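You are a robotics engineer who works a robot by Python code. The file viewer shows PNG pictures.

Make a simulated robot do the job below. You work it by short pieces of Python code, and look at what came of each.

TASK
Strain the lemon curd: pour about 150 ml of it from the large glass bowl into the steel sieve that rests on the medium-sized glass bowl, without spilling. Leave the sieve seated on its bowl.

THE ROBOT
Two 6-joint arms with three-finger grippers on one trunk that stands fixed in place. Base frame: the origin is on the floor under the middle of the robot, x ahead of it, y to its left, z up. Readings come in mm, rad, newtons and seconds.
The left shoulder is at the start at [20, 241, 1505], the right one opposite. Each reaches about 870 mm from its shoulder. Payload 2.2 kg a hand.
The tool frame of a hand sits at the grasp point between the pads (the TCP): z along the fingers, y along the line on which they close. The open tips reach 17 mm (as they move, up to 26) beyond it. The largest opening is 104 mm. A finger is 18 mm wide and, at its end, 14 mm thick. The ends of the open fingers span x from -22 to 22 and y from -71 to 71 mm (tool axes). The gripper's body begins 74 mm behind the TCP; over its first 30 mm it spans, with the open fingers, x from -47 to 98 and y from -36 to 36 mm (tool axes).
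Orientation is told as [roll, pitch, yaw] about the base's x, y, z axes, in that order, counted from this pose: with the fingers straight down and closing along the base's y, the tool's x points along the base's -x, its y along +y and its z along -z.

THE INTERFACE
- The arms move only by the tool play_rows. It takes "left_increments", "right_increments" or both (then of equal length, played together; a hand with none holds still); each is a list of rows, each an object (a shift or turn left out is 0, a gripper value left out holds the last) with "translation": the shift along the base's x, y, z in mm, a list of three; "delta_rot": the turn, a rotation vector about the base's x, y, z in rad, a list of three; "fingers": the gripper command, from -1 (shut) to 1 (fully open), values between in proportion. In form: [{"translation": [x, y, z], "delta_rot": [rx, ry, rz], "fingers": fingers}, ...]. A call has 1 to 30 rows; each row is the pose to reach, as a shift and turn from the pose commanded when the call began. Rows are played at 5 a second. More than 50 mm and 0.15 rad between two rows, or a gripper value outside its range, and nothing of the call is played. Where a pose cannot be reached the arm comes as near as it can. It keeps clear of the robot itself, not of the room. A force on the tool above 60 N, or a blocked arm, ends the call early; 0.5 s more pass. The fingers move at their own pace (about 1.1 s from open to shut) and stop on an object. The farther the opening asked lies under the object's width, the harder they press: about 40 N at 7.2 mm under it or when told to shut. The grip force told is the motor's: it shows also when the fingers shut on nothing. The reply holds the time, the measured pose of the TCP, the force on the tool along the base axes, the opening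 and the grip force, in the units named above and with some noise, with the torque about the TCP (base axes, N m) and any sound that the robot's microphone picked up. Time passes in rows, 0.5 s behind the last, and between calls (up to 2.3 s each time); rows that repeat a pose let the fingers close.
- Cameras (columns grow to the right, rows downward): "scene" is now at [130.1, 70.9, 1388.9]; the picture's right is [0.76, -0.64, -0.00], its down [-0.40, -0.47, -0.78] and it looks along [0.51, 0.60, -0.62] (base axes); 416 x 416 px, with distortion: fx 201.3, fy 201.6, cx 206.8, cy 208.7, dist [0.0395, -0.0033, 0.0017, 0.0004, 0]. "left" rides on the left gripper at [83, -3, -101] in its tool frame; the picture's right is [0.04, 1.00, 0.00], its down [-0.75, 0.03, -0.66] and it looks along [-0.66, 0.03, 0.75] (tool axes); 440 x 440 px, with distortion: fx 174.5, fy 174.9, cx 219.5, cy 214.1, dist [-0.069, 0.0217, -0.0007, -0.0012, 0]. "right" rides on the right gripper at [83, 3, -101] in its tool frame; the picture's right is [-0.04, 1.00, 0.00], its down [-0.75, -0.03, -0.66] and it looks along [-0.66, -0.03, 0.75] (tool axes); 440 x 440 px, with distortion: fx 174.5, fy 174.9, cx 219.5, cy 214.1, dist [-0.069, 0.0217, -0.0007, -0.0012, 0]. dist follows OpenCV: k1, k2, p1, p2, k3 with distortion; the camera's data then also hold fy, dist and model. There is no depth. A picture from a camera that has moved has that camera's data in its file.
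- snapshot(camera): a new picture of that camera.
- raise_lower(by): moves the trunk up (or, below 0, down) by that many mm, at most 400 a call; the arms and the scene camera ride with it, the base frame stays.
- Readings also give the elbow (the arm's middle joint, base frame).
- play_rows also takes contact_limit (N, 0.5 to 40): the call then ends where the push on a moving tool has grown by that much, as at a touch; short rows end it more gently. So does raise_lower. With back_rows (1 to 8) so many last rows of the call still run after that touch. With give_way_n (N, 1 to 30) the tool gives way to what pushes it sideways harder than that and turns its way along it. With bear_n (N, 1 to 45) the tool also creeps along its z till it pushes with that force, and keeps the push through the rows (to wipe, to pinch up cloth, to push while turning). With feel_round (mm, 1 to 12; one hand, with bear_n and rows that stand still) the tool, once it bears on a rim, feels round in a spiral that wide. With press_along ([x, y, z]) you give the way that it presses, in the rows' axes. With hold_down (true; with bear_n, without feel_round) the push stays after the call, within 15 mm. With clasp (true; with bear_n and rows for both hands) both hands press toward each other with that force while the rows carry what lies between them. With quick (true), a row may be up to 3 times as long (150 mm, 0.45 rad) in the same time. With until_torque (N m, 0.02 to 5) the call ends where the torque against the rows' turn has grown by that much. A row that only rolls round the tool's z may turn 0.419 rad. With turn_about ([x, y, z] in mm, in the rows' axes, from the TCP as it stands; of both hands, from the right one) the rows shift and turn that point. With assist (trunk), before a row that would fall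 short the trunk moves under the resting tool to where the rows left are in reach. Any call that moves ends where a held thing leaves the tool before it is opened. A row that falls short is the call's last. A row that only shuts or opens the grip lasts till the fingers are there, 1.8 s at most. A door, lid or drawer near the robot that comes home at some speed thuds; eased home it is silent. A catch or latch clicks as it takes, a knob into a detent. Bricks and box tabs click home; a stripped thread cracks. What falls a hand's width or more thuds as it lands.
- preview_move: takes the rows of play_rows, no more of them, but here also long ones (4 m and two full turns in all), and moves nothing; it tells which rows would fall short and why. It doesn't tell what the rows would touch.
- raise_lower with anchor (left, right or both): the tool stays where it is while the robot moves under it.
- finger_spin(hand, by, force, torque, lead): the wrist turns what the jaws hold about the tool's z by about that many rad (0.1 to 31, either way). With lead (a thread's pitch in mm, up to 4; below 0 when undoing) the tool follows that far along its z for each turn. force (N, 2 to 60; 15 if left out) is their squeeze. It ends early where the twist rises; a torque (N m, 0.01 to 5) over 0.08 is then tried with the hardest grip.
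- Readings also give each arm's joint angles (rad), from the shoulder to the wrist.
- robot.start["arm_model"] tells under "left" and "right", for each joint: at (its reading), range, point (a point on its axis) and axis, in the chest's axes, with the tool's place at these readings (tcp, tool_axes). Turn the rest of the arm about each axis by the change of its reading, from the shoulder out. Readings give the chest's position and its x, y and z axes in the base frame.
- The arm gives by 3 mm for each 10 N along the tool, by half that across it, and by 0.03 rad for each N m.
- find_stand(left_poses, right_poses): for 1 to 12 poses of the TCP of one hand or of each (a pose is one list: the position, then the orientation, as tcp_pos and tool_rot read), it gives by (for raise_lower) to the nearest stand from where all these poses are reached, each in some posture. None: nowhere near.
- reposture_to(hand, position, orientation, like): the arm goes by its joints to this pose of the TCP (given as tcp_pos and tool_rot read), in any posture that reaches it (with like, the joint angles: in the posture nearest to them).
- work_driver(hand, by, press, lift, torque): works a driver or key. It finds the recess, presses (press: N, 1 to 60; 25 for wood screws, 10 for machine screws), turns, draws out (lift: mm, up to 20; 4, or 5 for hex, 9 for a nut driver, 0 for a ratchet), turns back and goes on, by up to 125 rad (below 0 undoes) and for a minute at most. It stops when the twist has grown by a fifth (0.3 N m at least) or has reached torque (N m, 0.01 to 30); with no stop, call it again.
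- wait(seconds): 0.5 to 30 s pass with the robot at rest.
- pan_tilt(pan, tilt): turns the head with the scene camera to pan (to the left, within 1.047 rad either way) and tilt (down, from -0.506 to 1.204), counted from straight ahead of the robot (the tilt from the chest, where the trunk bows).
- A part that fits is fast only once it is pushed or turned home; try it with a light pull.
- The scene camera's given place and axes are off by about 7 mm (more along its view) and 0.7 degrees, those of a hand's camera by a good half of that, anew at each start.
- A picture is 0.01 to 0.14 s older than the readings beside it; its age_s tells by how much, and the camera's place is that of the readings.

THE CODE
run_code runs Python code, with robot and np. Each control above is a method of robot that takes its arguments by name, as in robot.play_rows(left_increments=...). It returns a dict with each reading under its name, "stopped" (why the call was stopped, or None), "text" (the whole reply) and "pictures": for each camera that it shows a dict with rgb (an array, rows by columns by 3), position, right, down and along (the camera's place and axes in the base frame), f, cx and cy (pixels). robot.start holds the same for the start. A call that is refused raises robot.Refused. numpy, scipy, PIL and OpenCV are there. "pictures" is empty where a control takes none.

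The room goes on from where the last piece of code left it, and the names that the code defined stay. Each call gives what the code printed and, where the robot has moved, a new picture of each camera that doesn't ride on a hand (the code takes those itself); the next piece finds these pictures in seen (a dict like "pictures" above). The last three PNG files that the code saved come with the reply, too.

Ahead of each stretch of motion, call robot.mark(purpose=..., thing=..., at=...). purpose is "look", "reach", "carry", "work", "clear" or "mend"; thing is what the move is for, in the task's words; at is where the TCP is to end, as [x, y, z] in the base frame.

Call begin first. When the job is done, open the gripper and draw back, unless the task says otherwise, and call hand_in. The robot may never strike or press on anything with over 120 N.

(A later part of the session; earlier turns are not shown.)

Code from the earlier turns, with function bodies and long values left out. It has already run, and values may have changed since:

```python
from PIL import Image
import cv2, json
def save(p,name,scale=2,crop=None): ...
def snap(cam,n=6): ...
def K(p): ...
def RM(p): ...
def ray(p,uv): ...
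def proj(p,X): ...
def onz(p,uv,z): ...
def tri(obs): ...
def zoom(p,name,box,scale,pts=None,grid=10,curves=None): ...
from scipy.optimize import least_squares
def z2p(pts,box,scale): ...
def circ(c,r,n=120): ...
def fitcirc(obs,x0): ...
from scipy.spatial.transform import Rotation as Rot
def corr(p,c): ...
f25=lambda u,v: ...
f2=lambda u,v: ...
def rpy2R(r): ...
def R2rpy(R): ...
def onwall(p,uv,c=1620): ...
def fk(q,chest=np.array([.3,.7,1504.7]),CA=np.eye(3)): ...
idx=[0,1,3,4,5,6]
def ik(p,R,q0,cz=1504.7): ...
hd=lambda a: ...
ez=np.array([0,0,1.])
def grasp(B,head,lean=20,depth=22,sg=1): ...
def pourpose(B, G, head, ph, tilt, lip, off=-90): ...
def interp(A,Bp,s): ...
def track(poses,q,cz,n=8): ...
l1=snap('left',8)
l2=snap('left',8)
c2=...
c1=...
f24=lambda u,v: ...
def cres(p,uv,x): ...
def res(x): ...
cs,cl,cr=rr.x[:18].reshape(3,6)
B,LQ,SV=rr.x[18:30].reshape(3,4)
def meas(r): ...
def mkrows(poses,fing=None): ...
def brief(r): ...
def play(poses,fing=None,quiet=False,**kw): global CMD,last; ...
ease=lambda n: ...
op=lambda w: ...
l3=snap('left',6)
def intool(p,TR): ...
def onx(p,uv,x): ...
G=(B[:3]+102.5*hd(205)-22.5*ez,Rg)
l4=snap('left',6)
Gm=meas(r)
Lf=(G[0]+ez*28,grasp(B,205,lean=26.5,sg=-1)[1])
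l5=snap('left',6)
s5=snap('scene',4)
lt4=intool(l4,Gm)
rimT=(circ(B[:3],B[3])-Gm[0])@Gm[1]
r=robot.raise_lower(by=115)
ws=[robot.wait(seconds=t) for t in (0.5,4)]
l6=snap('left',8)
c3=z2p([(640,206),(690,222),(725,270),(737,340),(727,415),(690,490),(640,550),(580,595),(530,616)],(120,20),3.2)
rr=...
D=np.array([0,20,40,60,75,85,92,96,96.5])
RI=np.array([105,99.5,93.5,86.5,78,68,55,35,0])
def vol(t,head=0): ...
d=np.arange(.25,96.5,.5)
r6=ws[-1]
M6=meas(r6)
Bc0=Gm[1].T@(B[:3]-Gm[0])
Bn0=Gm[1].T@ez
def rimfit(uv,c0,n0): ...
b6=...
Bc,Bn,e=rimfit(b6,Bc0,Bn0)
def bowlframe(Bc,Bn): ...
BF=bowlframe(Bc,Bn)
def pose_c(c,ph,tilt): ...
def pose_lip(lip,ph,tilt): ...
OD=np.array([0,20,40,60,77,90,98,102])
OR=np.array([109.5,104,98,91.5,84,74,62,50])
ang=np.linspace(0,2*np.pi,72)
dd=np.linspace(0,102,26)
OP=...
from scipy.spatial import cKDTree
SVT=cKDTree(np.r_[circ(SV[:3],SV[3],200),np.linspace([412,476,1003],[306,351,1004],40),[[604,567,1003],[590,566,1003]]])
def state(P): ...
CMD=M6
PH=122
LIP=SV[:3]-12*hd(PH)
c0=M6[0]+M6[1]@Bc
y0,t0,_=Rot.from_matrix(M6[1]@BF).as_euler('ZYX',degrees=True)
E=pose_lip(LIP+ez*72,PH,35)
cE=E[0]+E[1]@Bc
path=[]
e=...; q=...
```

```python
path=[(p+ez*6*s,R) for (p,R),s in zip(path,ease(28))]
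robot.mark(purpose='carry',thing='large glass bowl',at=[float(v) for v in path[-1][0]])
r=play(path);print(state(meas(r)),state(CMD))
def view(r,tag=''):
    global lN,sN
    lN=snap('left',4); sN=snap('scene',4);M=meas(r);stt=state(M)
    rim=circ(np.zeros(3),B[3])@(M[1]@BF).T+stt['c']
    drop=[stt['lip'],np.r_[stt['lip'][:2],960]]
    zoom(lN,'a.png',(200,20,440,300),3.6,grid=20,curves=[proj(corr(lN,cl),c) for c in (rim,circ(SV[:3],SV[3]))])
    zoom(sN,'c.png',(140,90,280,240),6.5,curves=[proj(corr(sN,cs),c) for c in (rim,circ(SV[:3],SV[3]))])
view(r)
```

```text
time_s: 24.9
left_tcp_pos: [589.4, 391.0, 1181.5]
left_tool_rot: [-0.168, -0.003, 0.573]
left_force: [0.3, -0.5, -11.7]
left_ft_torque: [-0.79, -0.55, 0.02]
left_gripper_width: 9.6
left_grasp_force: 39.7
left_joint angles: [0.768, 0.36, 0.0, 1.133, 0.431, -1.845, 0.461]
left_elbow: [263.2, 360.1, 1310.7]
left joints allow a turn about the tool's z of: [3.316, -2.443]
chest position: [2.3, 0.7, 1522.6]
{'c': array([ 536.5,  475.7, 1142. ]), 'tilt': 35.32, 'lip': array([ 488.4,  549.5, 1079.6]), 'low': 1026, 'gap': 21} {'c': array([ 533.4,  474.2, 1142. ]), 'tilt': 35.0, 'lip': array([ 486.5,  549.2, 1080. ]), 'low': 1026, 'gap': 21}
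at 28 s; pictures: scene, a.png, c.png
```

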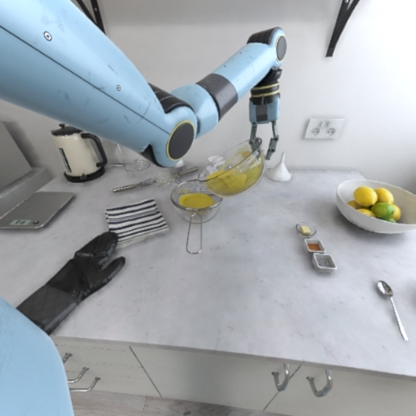

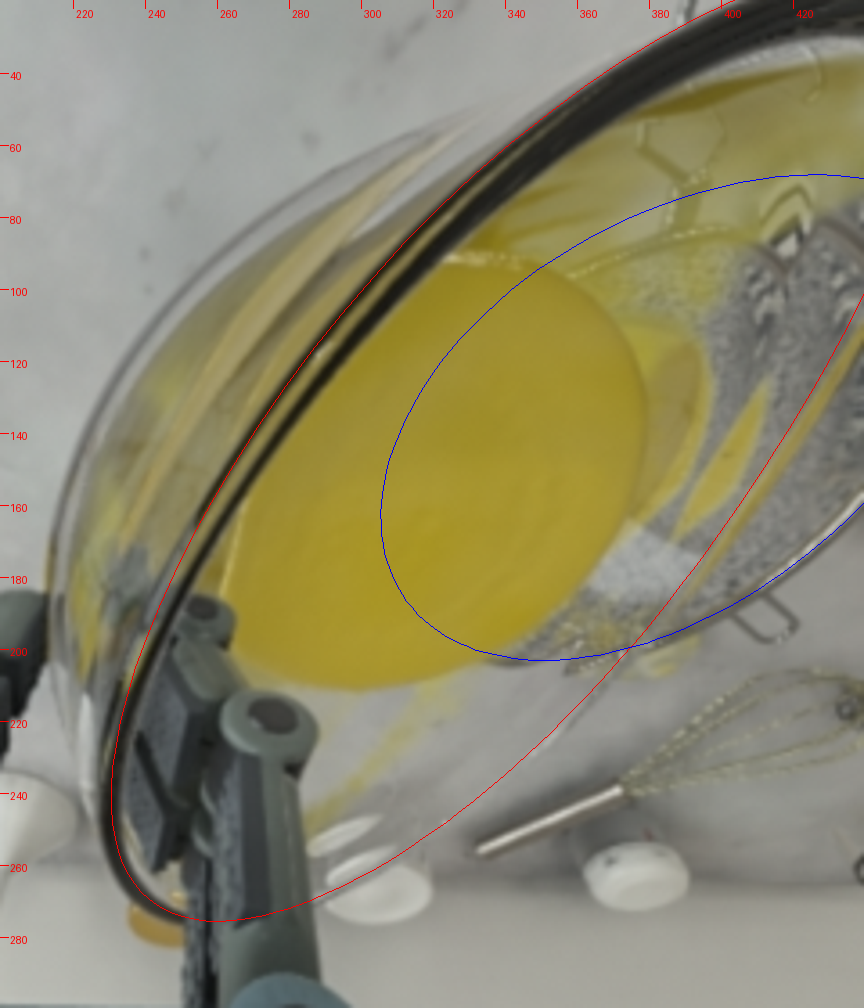

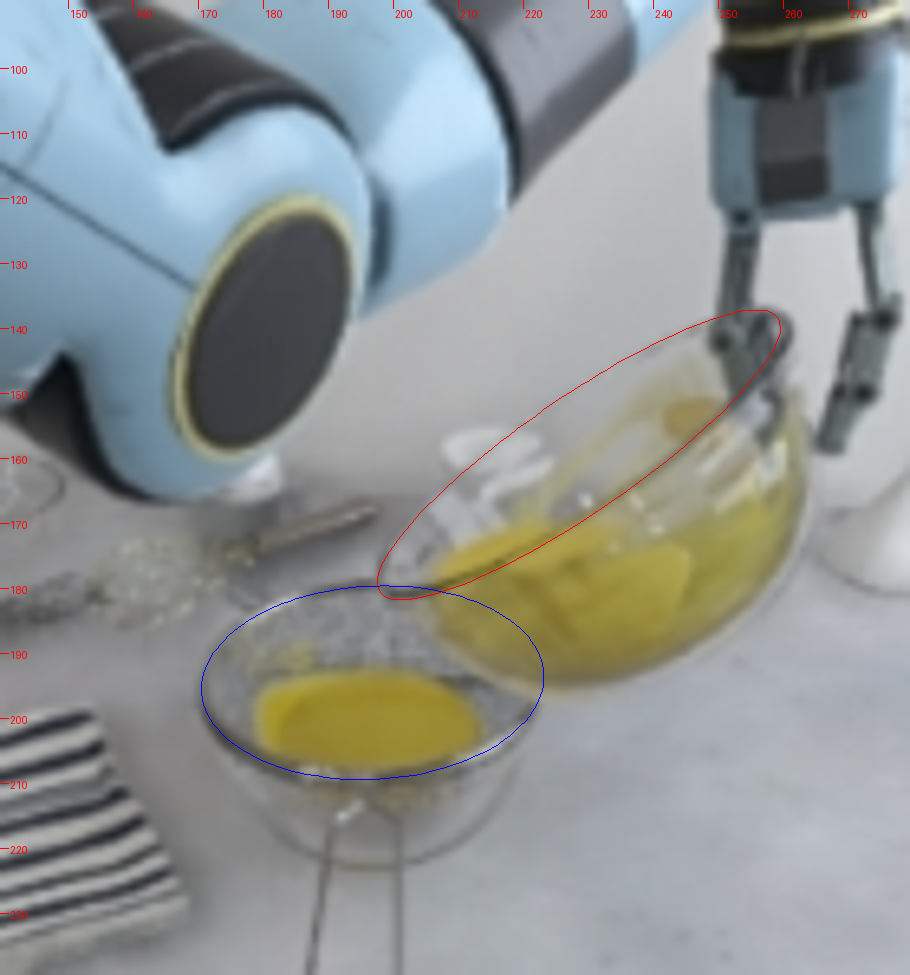

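```python
w=robot.wait(seconds=4);brief(w);print(state(meas(w)))
LOG=[(w['time_s'],35,-w['left_mean force'][2])]
view(w)
def level(p,uvs,M):
    c=M[0]+M[1]@Bc;Rb=M[1]@BF;pc=corr(p,cl);out=[]
    for d in ray(pc,uvs):
        t=np.arange(400,100,-.25);X=pc['position']+t[:,None]*d;Y=(X-c)@Rb
        ins=(np.hypot(Y[:,0],Y[:,1])<np.interp(-Y[:,2],D,RI))&(Y[:,2]<0)
        i=np.argmax(ins);out.append((X[i,2]-state(M)['lip'][2],-Y[i,2]))
    return np.array(out)
print(level(lN,z2p([(520,262),(600,312),(640,380),(646,440),(622,530),(570,605),(500,655),(400,686),(300,683)],(200,20),3.6),meas(w)))
print([(h,round(vol(35.3,h))) for h in (-10,-13,-16,-19,-22)])
```

```text
time_s: 31.9
left_tcp_pos: [588.4, 391.0, 1182.8]
left_tool_rot: [-0.162, 0.008, 0.573]
left_force: [-0.2, 0.7, -12.3]
left_mean force: [0.04, 0.07, -12.05]
left_ft_torque: [-0.77, -0.5, 0.01]
left_gripper_width: 9.6
left_grasp_force: 39.5
left_joint angles: [0.777, 0.358, 0.0, 1.114, 0.426, -1.85, 0.456]
left_elbow: [266.9, 362.4, 1312.5]
chest position: [2.4, 0.7, 1522.6]
{'c': array([ 535. ,  475.7, 1143.9]), 'tilt': 34.97, 'lip': array([ 487.8,  550.6, 1082. ]), 'low': 1028, 'gap': 23}
[[-15.553  63.024]
 [-14.891  47.628]
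 [-14.594  36.06 ]
 [-14.612  29.601]
 [-14.019  23.952]
 [-12.187  23.914]
 [-10.918  31.015]
 [-10.836  48.352]
 [-11.243  70.906]]
[(-10, 330), (-13, 279), (-16, 233), (-19, 190), (-22, 152)]
at 32 s; pictures: scene, a.png, c.png
```

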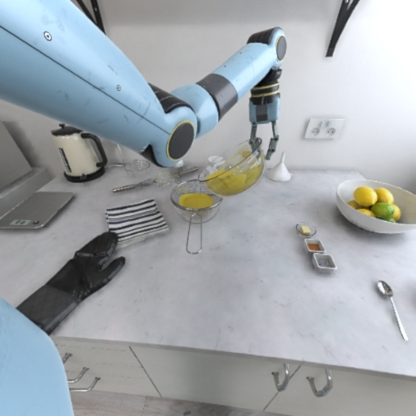

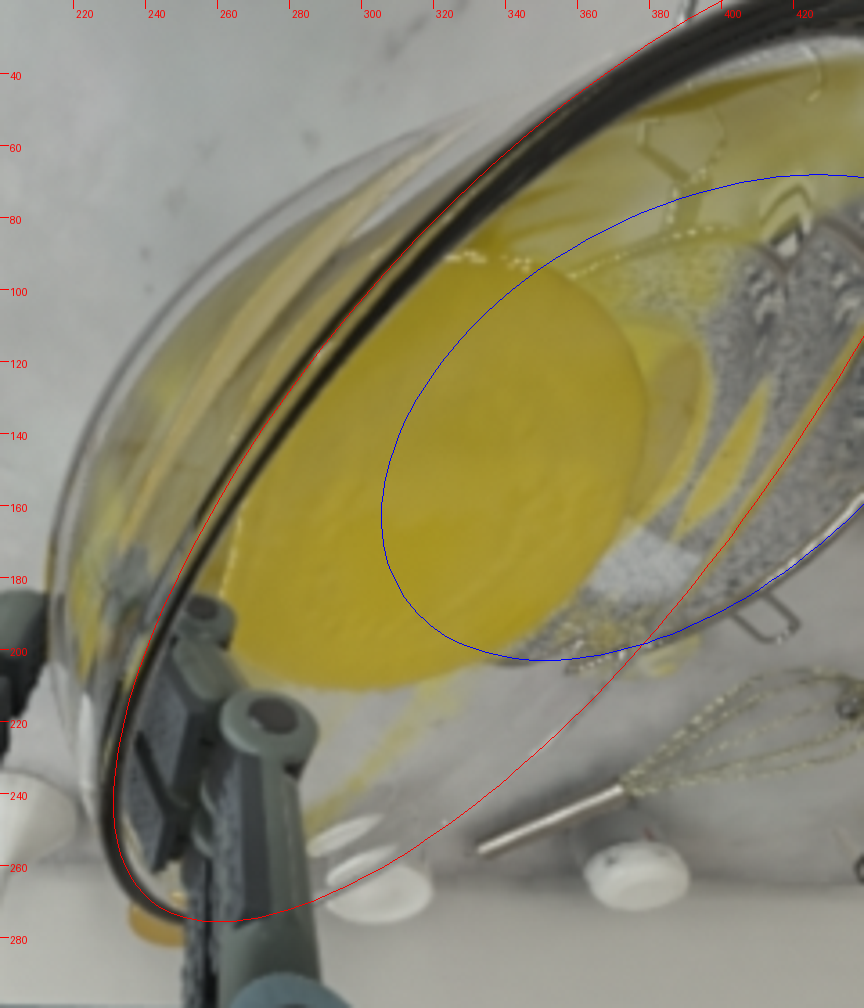

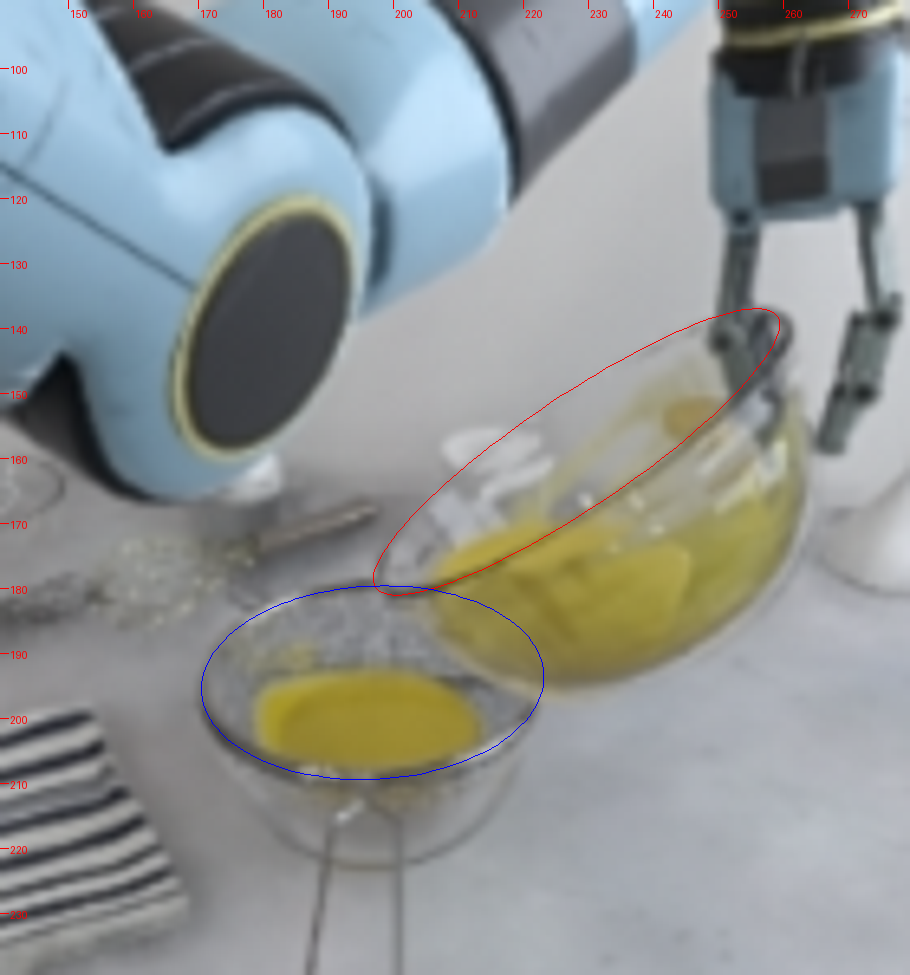

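```python
w=robot.wait(seconds=3);print(w['left_mean force'],w['right_mean force']);LOG.append((w['time_s'],35,-w['left_mean force'][2]))
l35,s35,w35=lN,sN,w
hz=lambda t:np.interp(t,[35,45,50,55,60,65],[78,60,53,46,41,38])
TILT=35
def tilt_to(t,n,**kw):
    global TILT
    ts=TILT+(t-TILT)*ease(n)
    r=play([pose_lip(LIP+ez*hz(a),PH,a) for a in ts],quiet=True,**kw);TILT=t
    print('tilt',t,r['time_s'],r['stopped'],r['left_force'],state(meas(r)));return r
FR=[]
def weigh(sec,pic=True):
    w=robot.wait(seconds=sec);LOG.append((w['time_s'],TILT,-w['left_mean force'][2]))
    print(w['time_s'],w['left_mean force'],w['left_ft_torque'],state(meas(w))['tilt'],[l for l in w['text'].split('\n') if 'sound' in l.lower()])
    if pic: FR.append((robot.snapshot(camera='scene')['pictures']['scene'],robot.snapshot(camera='left')['pictures']['left']))
    return w
def strip(fr,name='b.png'):
    a=np.concatenate([cv2.resize(s['rgb'][150:230,160:250],(360,320),interpolation=cv2.INTER_CUBIC) for s,l in fr],1)
    b=np.concatenate([cv2.resize(l['rgb'][70:230,260:440],(360,320),interpolation=cv2.INTER_CUBIC) for s,l in fr],1)
    Image.fromarray(np.concatenate([a,b],0)).save(name)
robot.mark(purpose='work',thing='lemon curd from the large glass bowl into the steel sieve',at=[float(v) for v in pose_lip(LIP+ez*hz(50),PH,50)[0]])
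r=tilt_to(50,14)
for i in range(3): w=weigh(1.5)
strip(FR);view(w)
```

```text
[0.02, 0.05, -12.08] [0.03, -0.03, 0.07]
tilt 50 38.8 None [-0.3, -0.7, -12.4] {'c': array([ 523.6,  489.8, 1139.8]), 'tilt': 49.59, 'lip': array([ 486.4,  549.1, 1057.6]), 'low': 1025, 'gap': 21}
40.6 [-0.22, -0.03, -12.15] [-0.57, -0.37, 0.01] 50.1 []
42.1 [0.01, -0.06, -12.22] [-0.51, -0.39, -0.01] 50.1 []
43.6 [0.01, 0.14, -12.25] [-0.52, -0.36, 0.0] 50.1 []
at 44 s; pictures: scene, b.png, a.png, c.png
```

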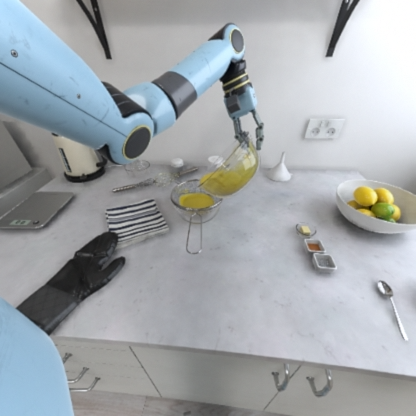

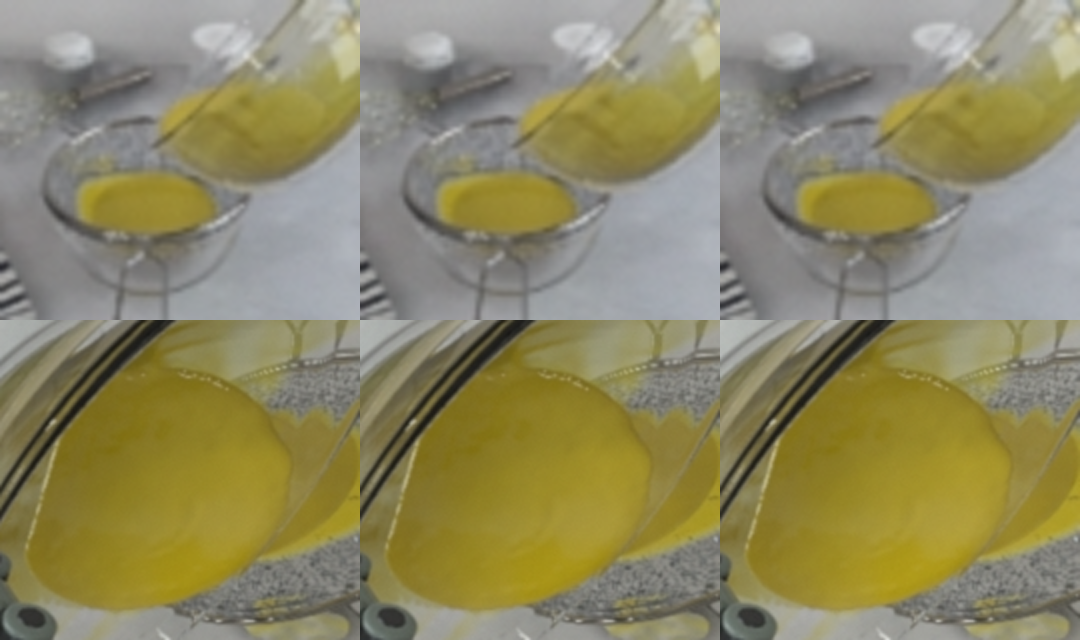

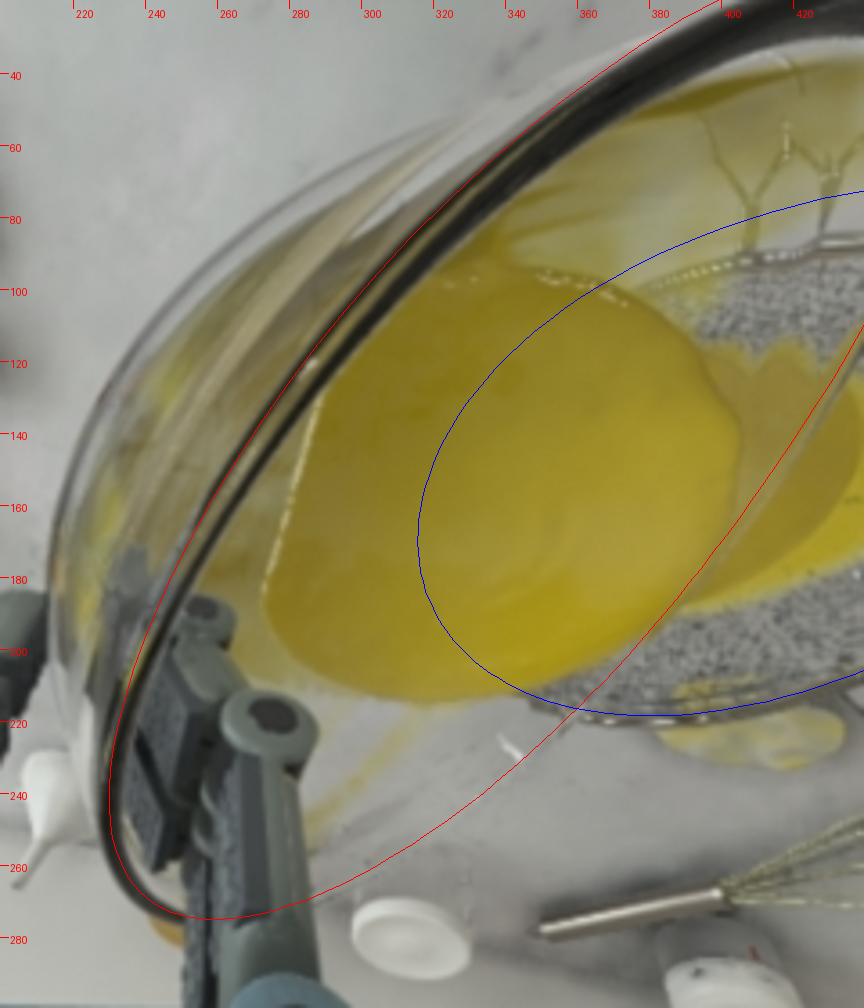

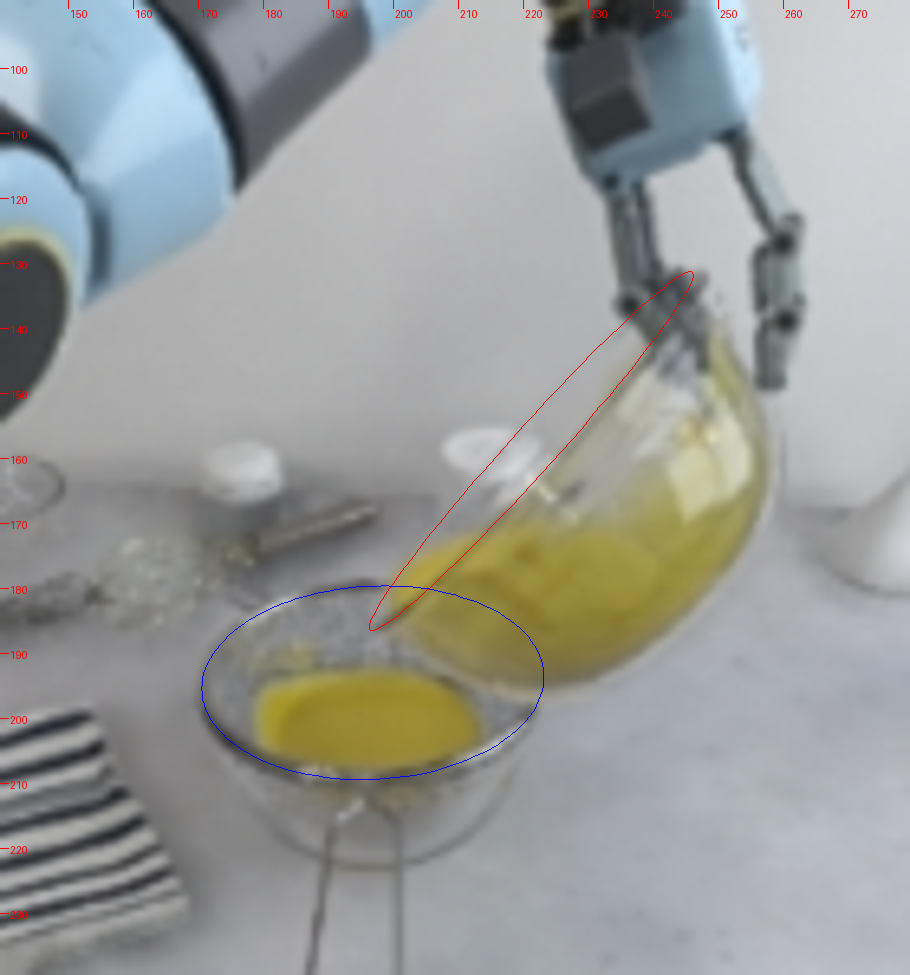

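```python
l50,s50,w50=lN,sN,w
FR=[]
robot.mark(purpose='work',thing='lemon curd from the large glass bowl into the steel sieve',at=[float(v) for v in pose_lip(LIP+ez*hz(56),PH,56)[0]])
r=tilt_to(56,8)
for i in range(3):
    w=weigh(1.5)
    if LOG[-1][2]<10.75:
        tilt_to(44,5);break
strip(FR);view(w)
```

```text
tilt 56 45.6 None [0.7, 0.7, -12.1] {'c': array([ 519.1,  497.2, 1140.8]), 'tilt': 55.89, 'lip': array([ 486.9,  548.5, 1051.3]), 'low': 1028, 'gap': 23}
47.1 [-0.23, 0.09, -12.21] [-0.46, -0.3, -0.01] 55.83 []
48.6 [0.09, 0.11, -11.97] [-0.43, -0.28, 0.01] 55.83 []
50.1 [-0.16, 0.05, -12.07] [-0.41, -0.34, -0.01] 55.83 []
at 50 s; pictures: scene, b.png, a.png, c.png
```

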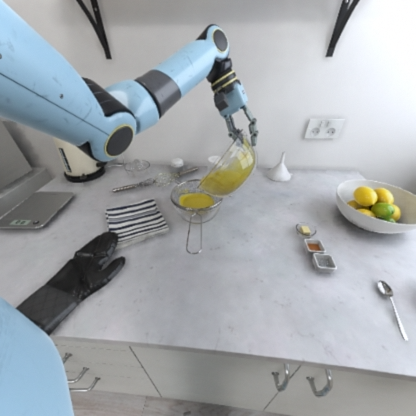

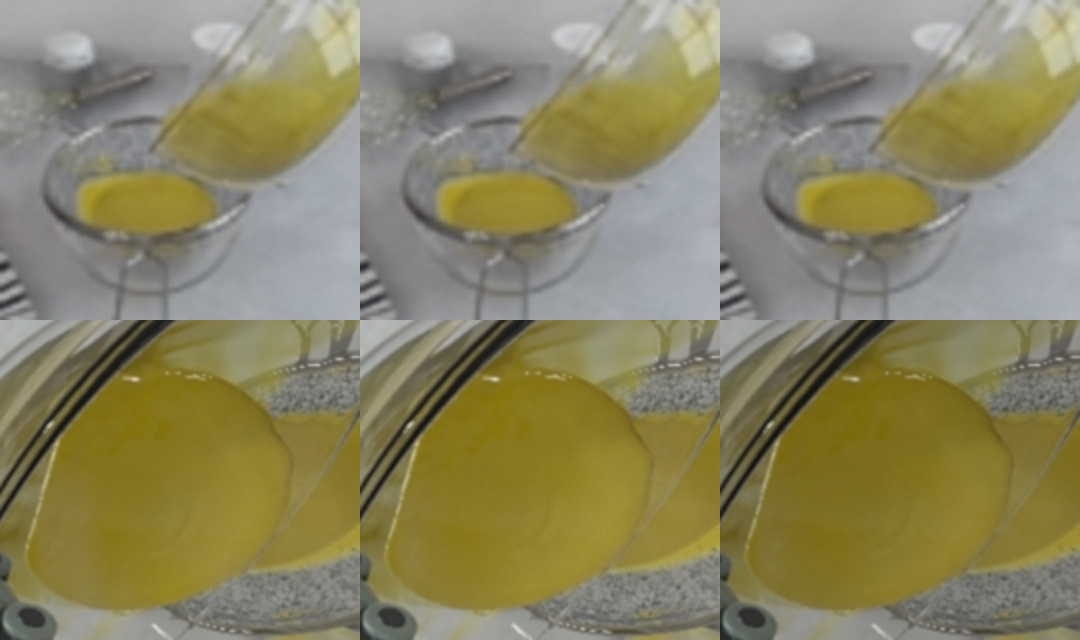

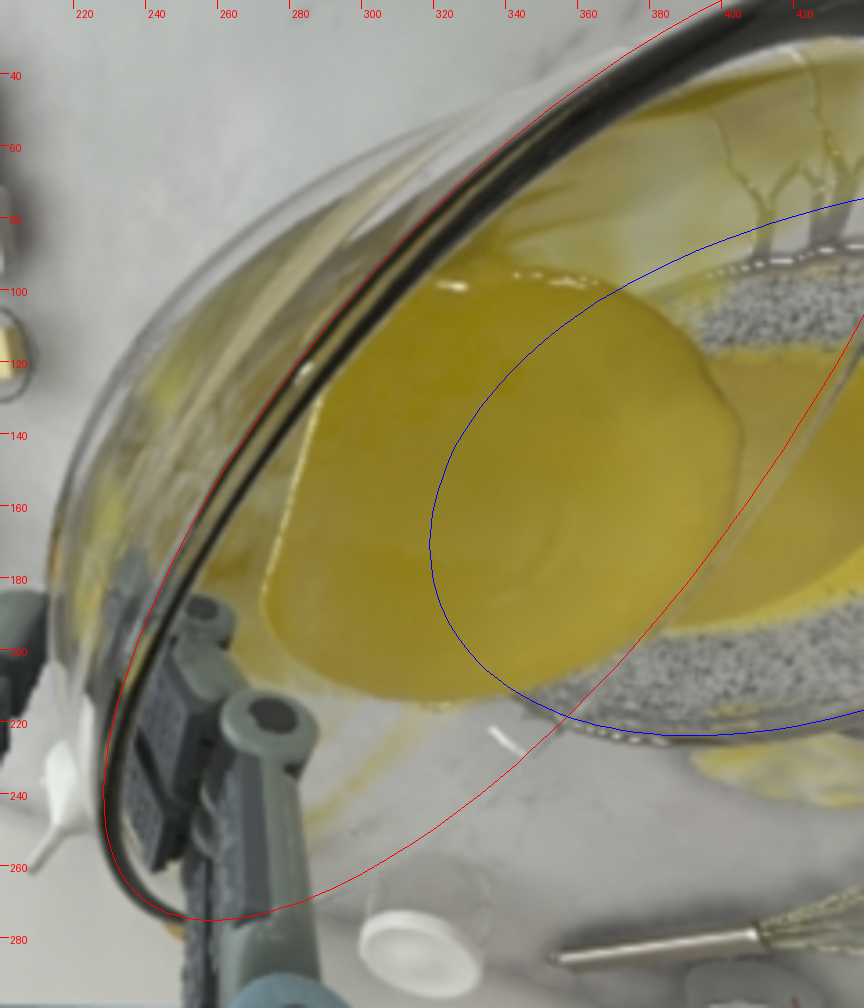

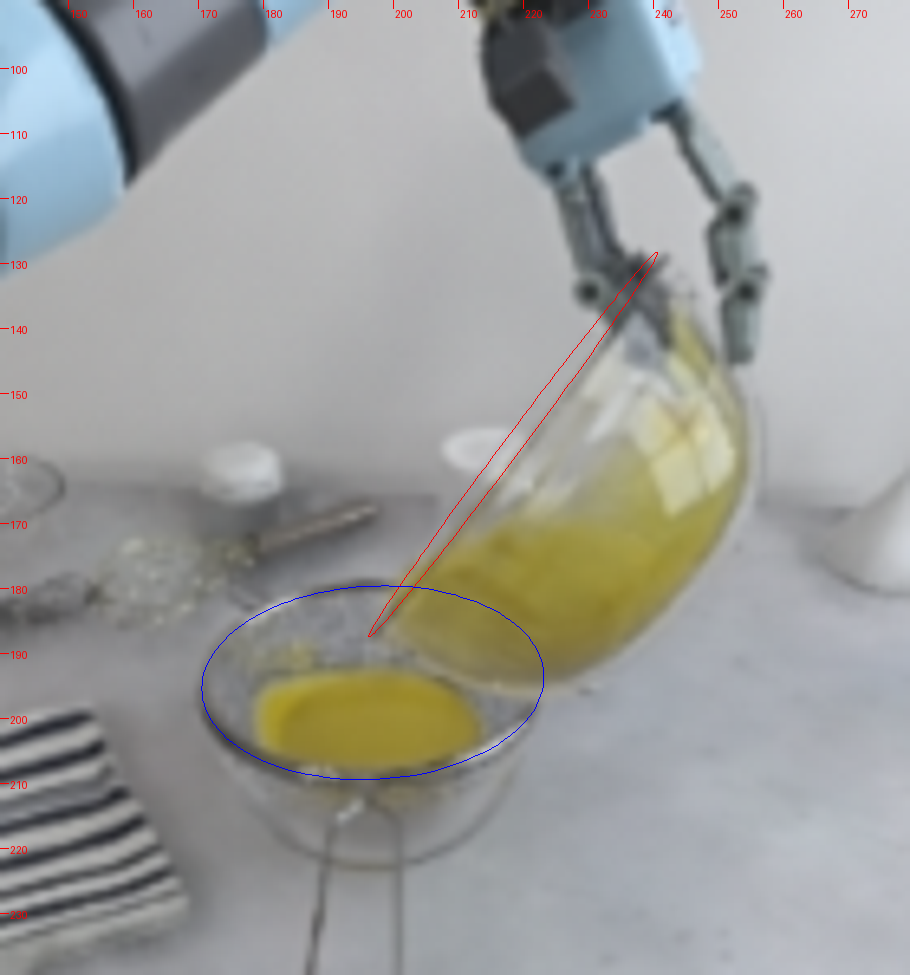

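```python
W0=12.14
hz=lambda t:np.interp(t,[35,45,50,55,60,65,75,90],[78,60,53,46,40,35,28,25])
FR=[]
robot.mark(purpose='work',thing='lemon curd from the large glass bowl into the steel sieve',at=[float(v) for v in pose_lip(LIP+ez*hz(64),PH,64)[0]])
for t in (60,64):
    r=tilt_to(t,5)
    w=weigh(1.2)
    if LOG[-1][2]<W0-.3: break
w=weigh(1.2)
if LOG[-1][2]<10.9: tilt_to(46,6)
strip(FR);view(w)
```

```text
tilt 60 51.6 None [-0.5, 0.8, -11.9] {'c': array([ 515.4,  504.4, 1138.8]), 'tilt': 59.56, 'lip': array([ 486.5,  550.9, 1045.7]), 'low': 1027, 'gap': 23}
53.1 [0.08, -0.39, -11.46] [-0.34, -0.26, 0.0] 59.56 []
55.6 [0.04, -0.14, -11.54] [-0.35, -0.23, -0.01] 59.56 []
at 61 s; pictures: scene, b.png, a.png, c.png
```

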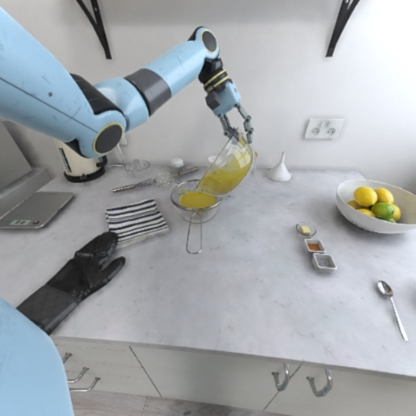

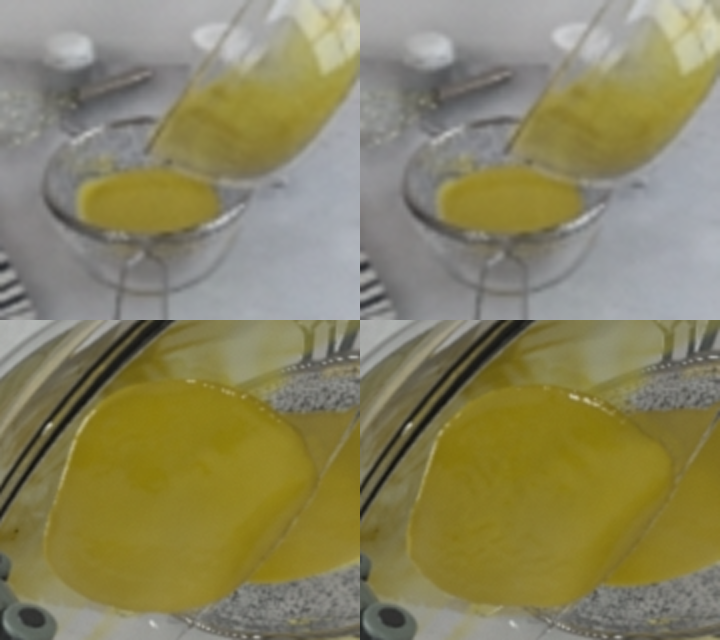

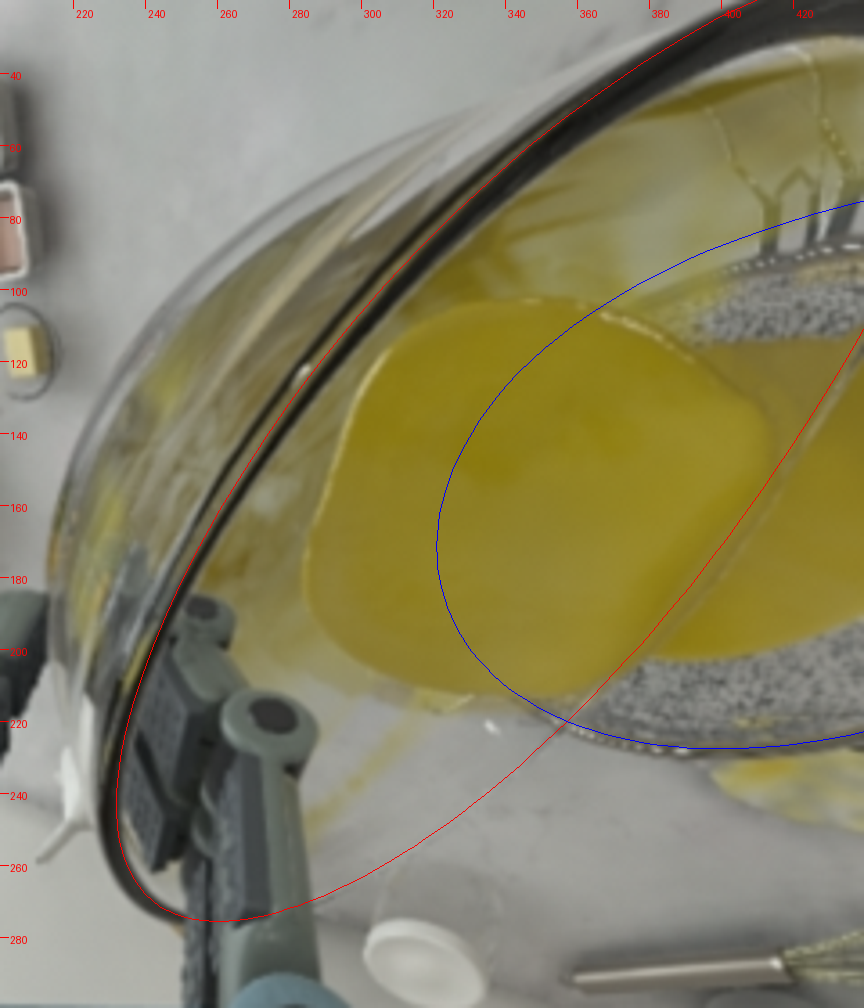

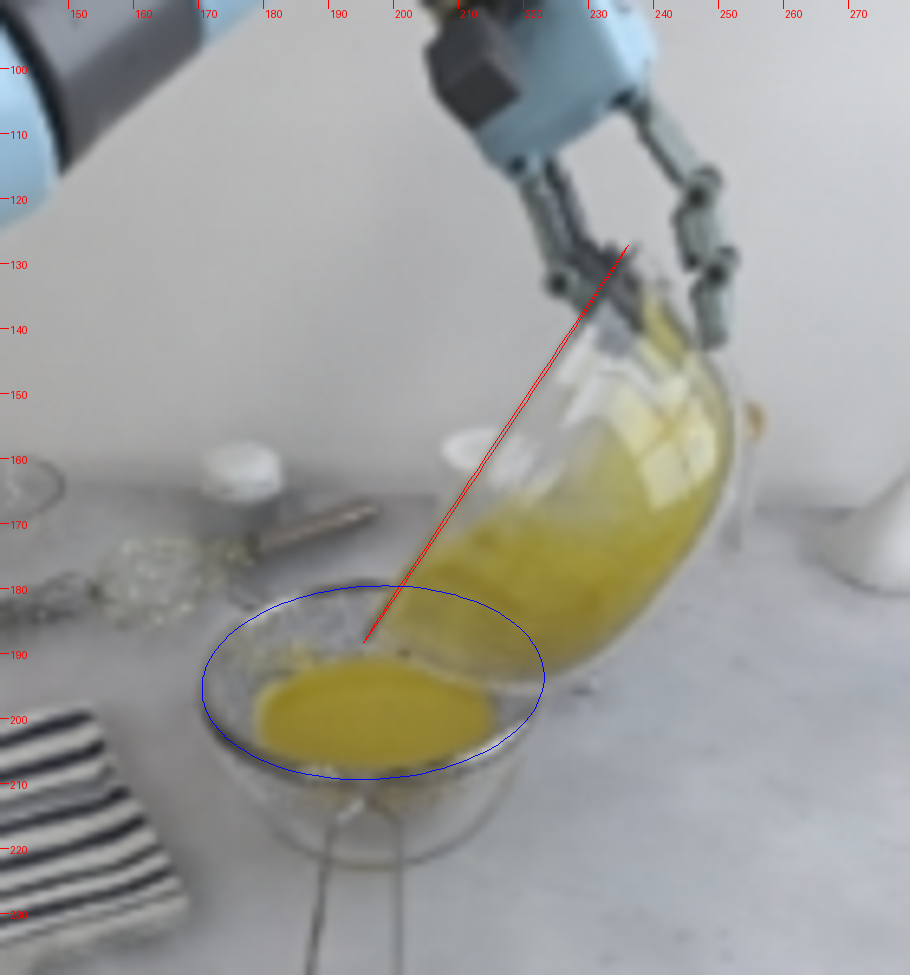

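```python
l60,s60,w60=lN,sN,w
FR=[]
w=weigh(3);W1=LOG[-1][2]
if W0-W1<1.2:
    robot.mark(purpose='work',thing='lemon curd from the large glass bowl into the steel sieve',at=[float(v) for v in pose_lip(LIP+ez*hz(66),PH,66)[0]])
    for t in (63,66):
        r=tilt_to(t,5)
        w=weigh(2)
        if LOG[-1][2]<W0-1.15: break
strip(FR);view(w)
```

```text
66.7 [-0.05, -0.09, -11.06] [-0.36, -0.22, -0.02] 59.56 []
tilt 63 69.4 None [0.3, 0.6, -11.1] {'c': array([ 511.6,  507.8, 1139. ]), 'tilt': 62.76, 'lip': array([ 485.3,  549.6, 1043. ]), 'low': 1029, 'gap': 24}
71.7 [0.12, -0.11, -11.01] [-0.22, -0.14, 0.04] 62.76 []
tilt 66 74.5 None [0.5, 0.3, -10.4] {'c': array([ 510.3,  512. , 1138.2]), 'tilt': 65.97, 'lip': array([ 486.9,  549.3, 1039.6]), 'low': 1030, 'gap': 25}
76.8 [0.11, 0.12, -10.73] [-0.2, -0.15, 0.0] 65.86 []
at 82 s; pictures: scene, b.png, a.png, c.png
```

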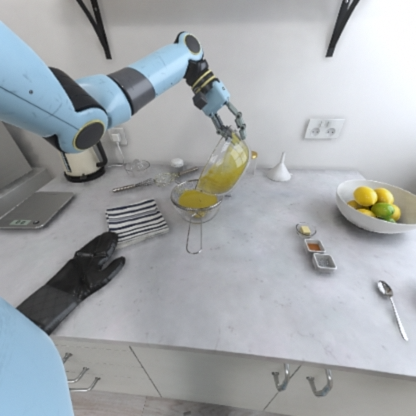

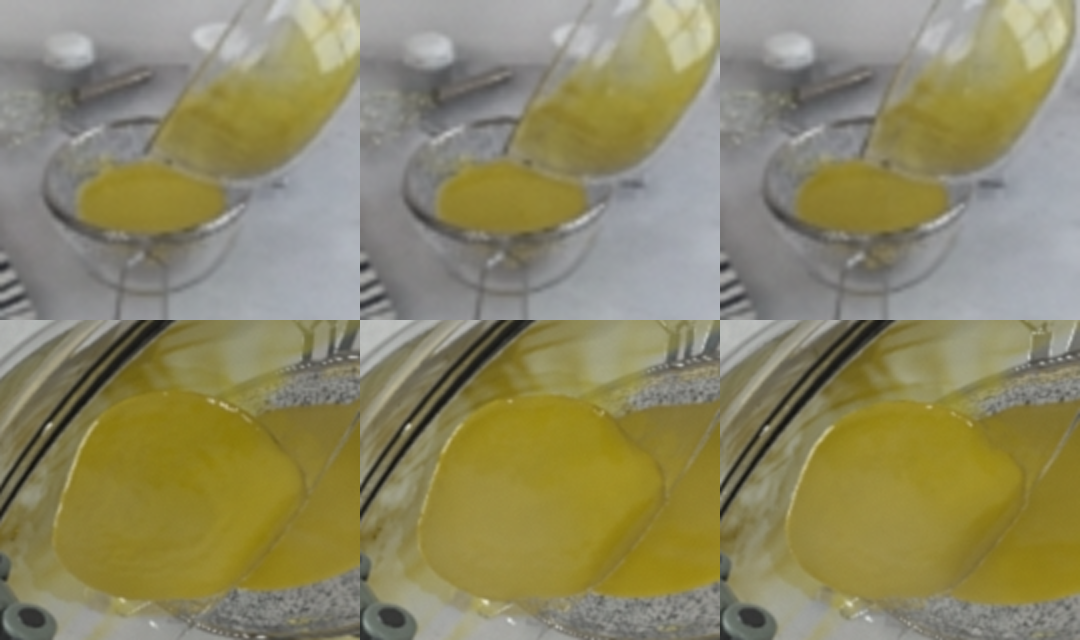

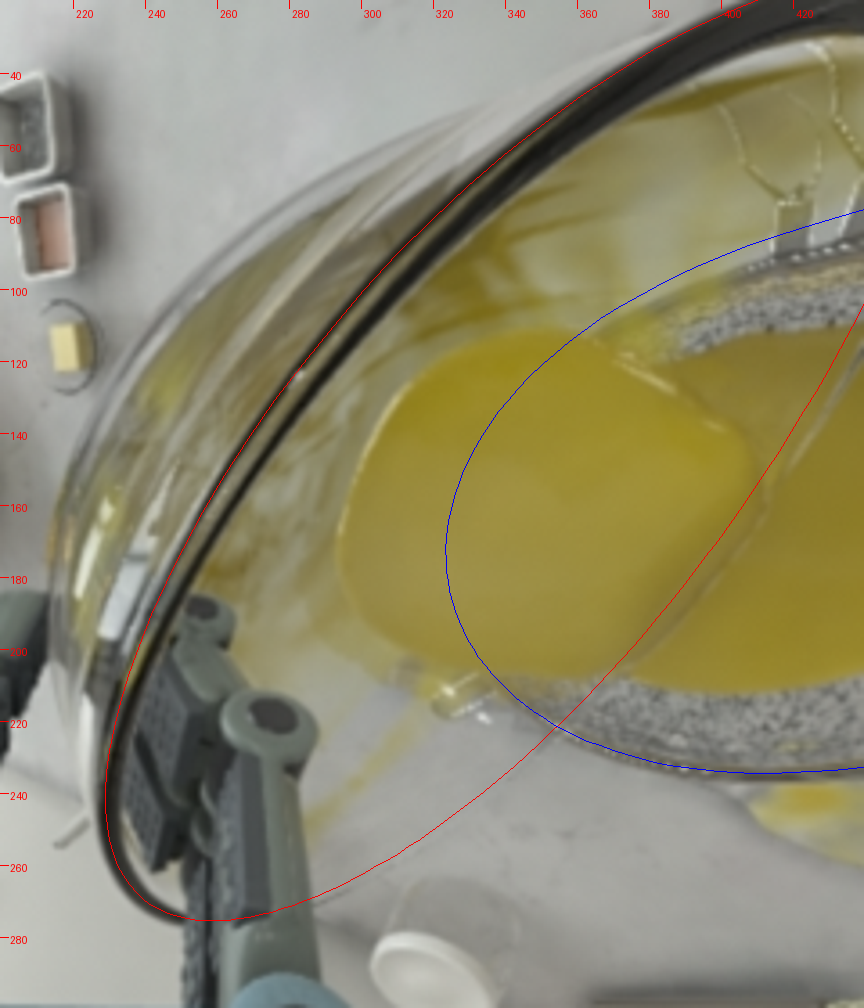

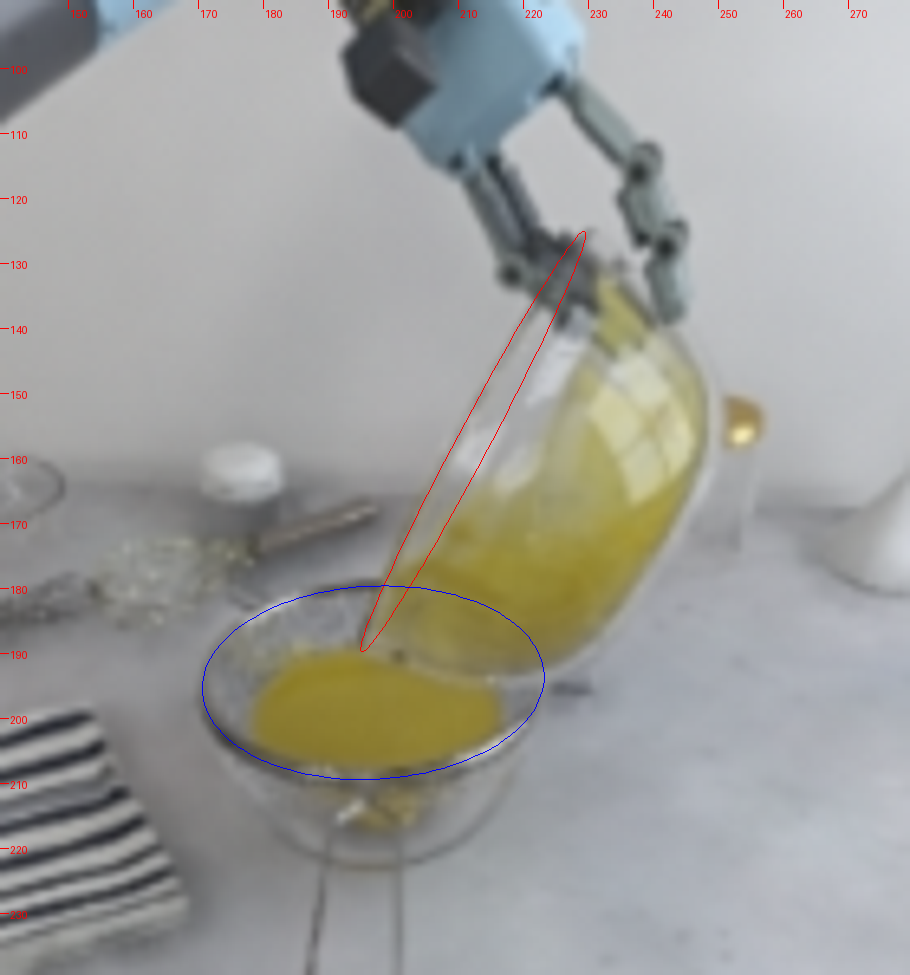

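```python
l66,s66,w66=lN,sN,w
for i in range(3):
    w=weigh(2,pic=False)
    if W0-LOG[-1][2]>=1.48: break
if W0-LOG[-1][2]>=1.44:
    robot.mark(purpose='work',thing='lemon curd from the large glass bowl into the steel sieve',at=[float(v) for v in pose_lip(LIP+ez*hz(35),PH,35)[0]])
    r=tilt_to(35,12)
    w=weigh(2,pic=False);w=weigh(5,pic=False)
view(w)
print(LOG)
```

```text
87.0 [0.05, 0.11, -10.25] [-0.18, -0.14, 0.0] 65.86 []
tilt 35 90.2 None [-0.1, 0.4, -9.7] {'c': array([ 533. ,  474.1, 1141.9]), 'tilt': 35.43, 'lip': array([ 485.9,  548.4, 1079.3]), 'low': 1026, 'gap': 21}
92.5 [-0.16, -0.01, -10.17] [-0.63, -0.39, 0.02] 35.09 []
97.9 [-0.11, -0.06, -10.38] [-0.62, -0.41, 0.0] 35.09 []
[(31.9, 35, 12.05), (34.9, 35, 12.08), (40.6, 50, 12.15), (42.1, 50, 12.22), (43.6, 50, 12.25), (47.1, 56, 12.21), (48.6, 56, 11.97), (50.1, 56, 12.07), (53.1, 60, 11.46), (55.6, 60, 11.54), (66.7, 60, 11.06), (71.7, 63, 11.01), (76.8, 66, 10.73), (87.0, 66, 10.25), (92.5, 35, 10.17), (97.9, 35, 10.38)]
at 102 s; pictures: scene, a.png, c.png
```

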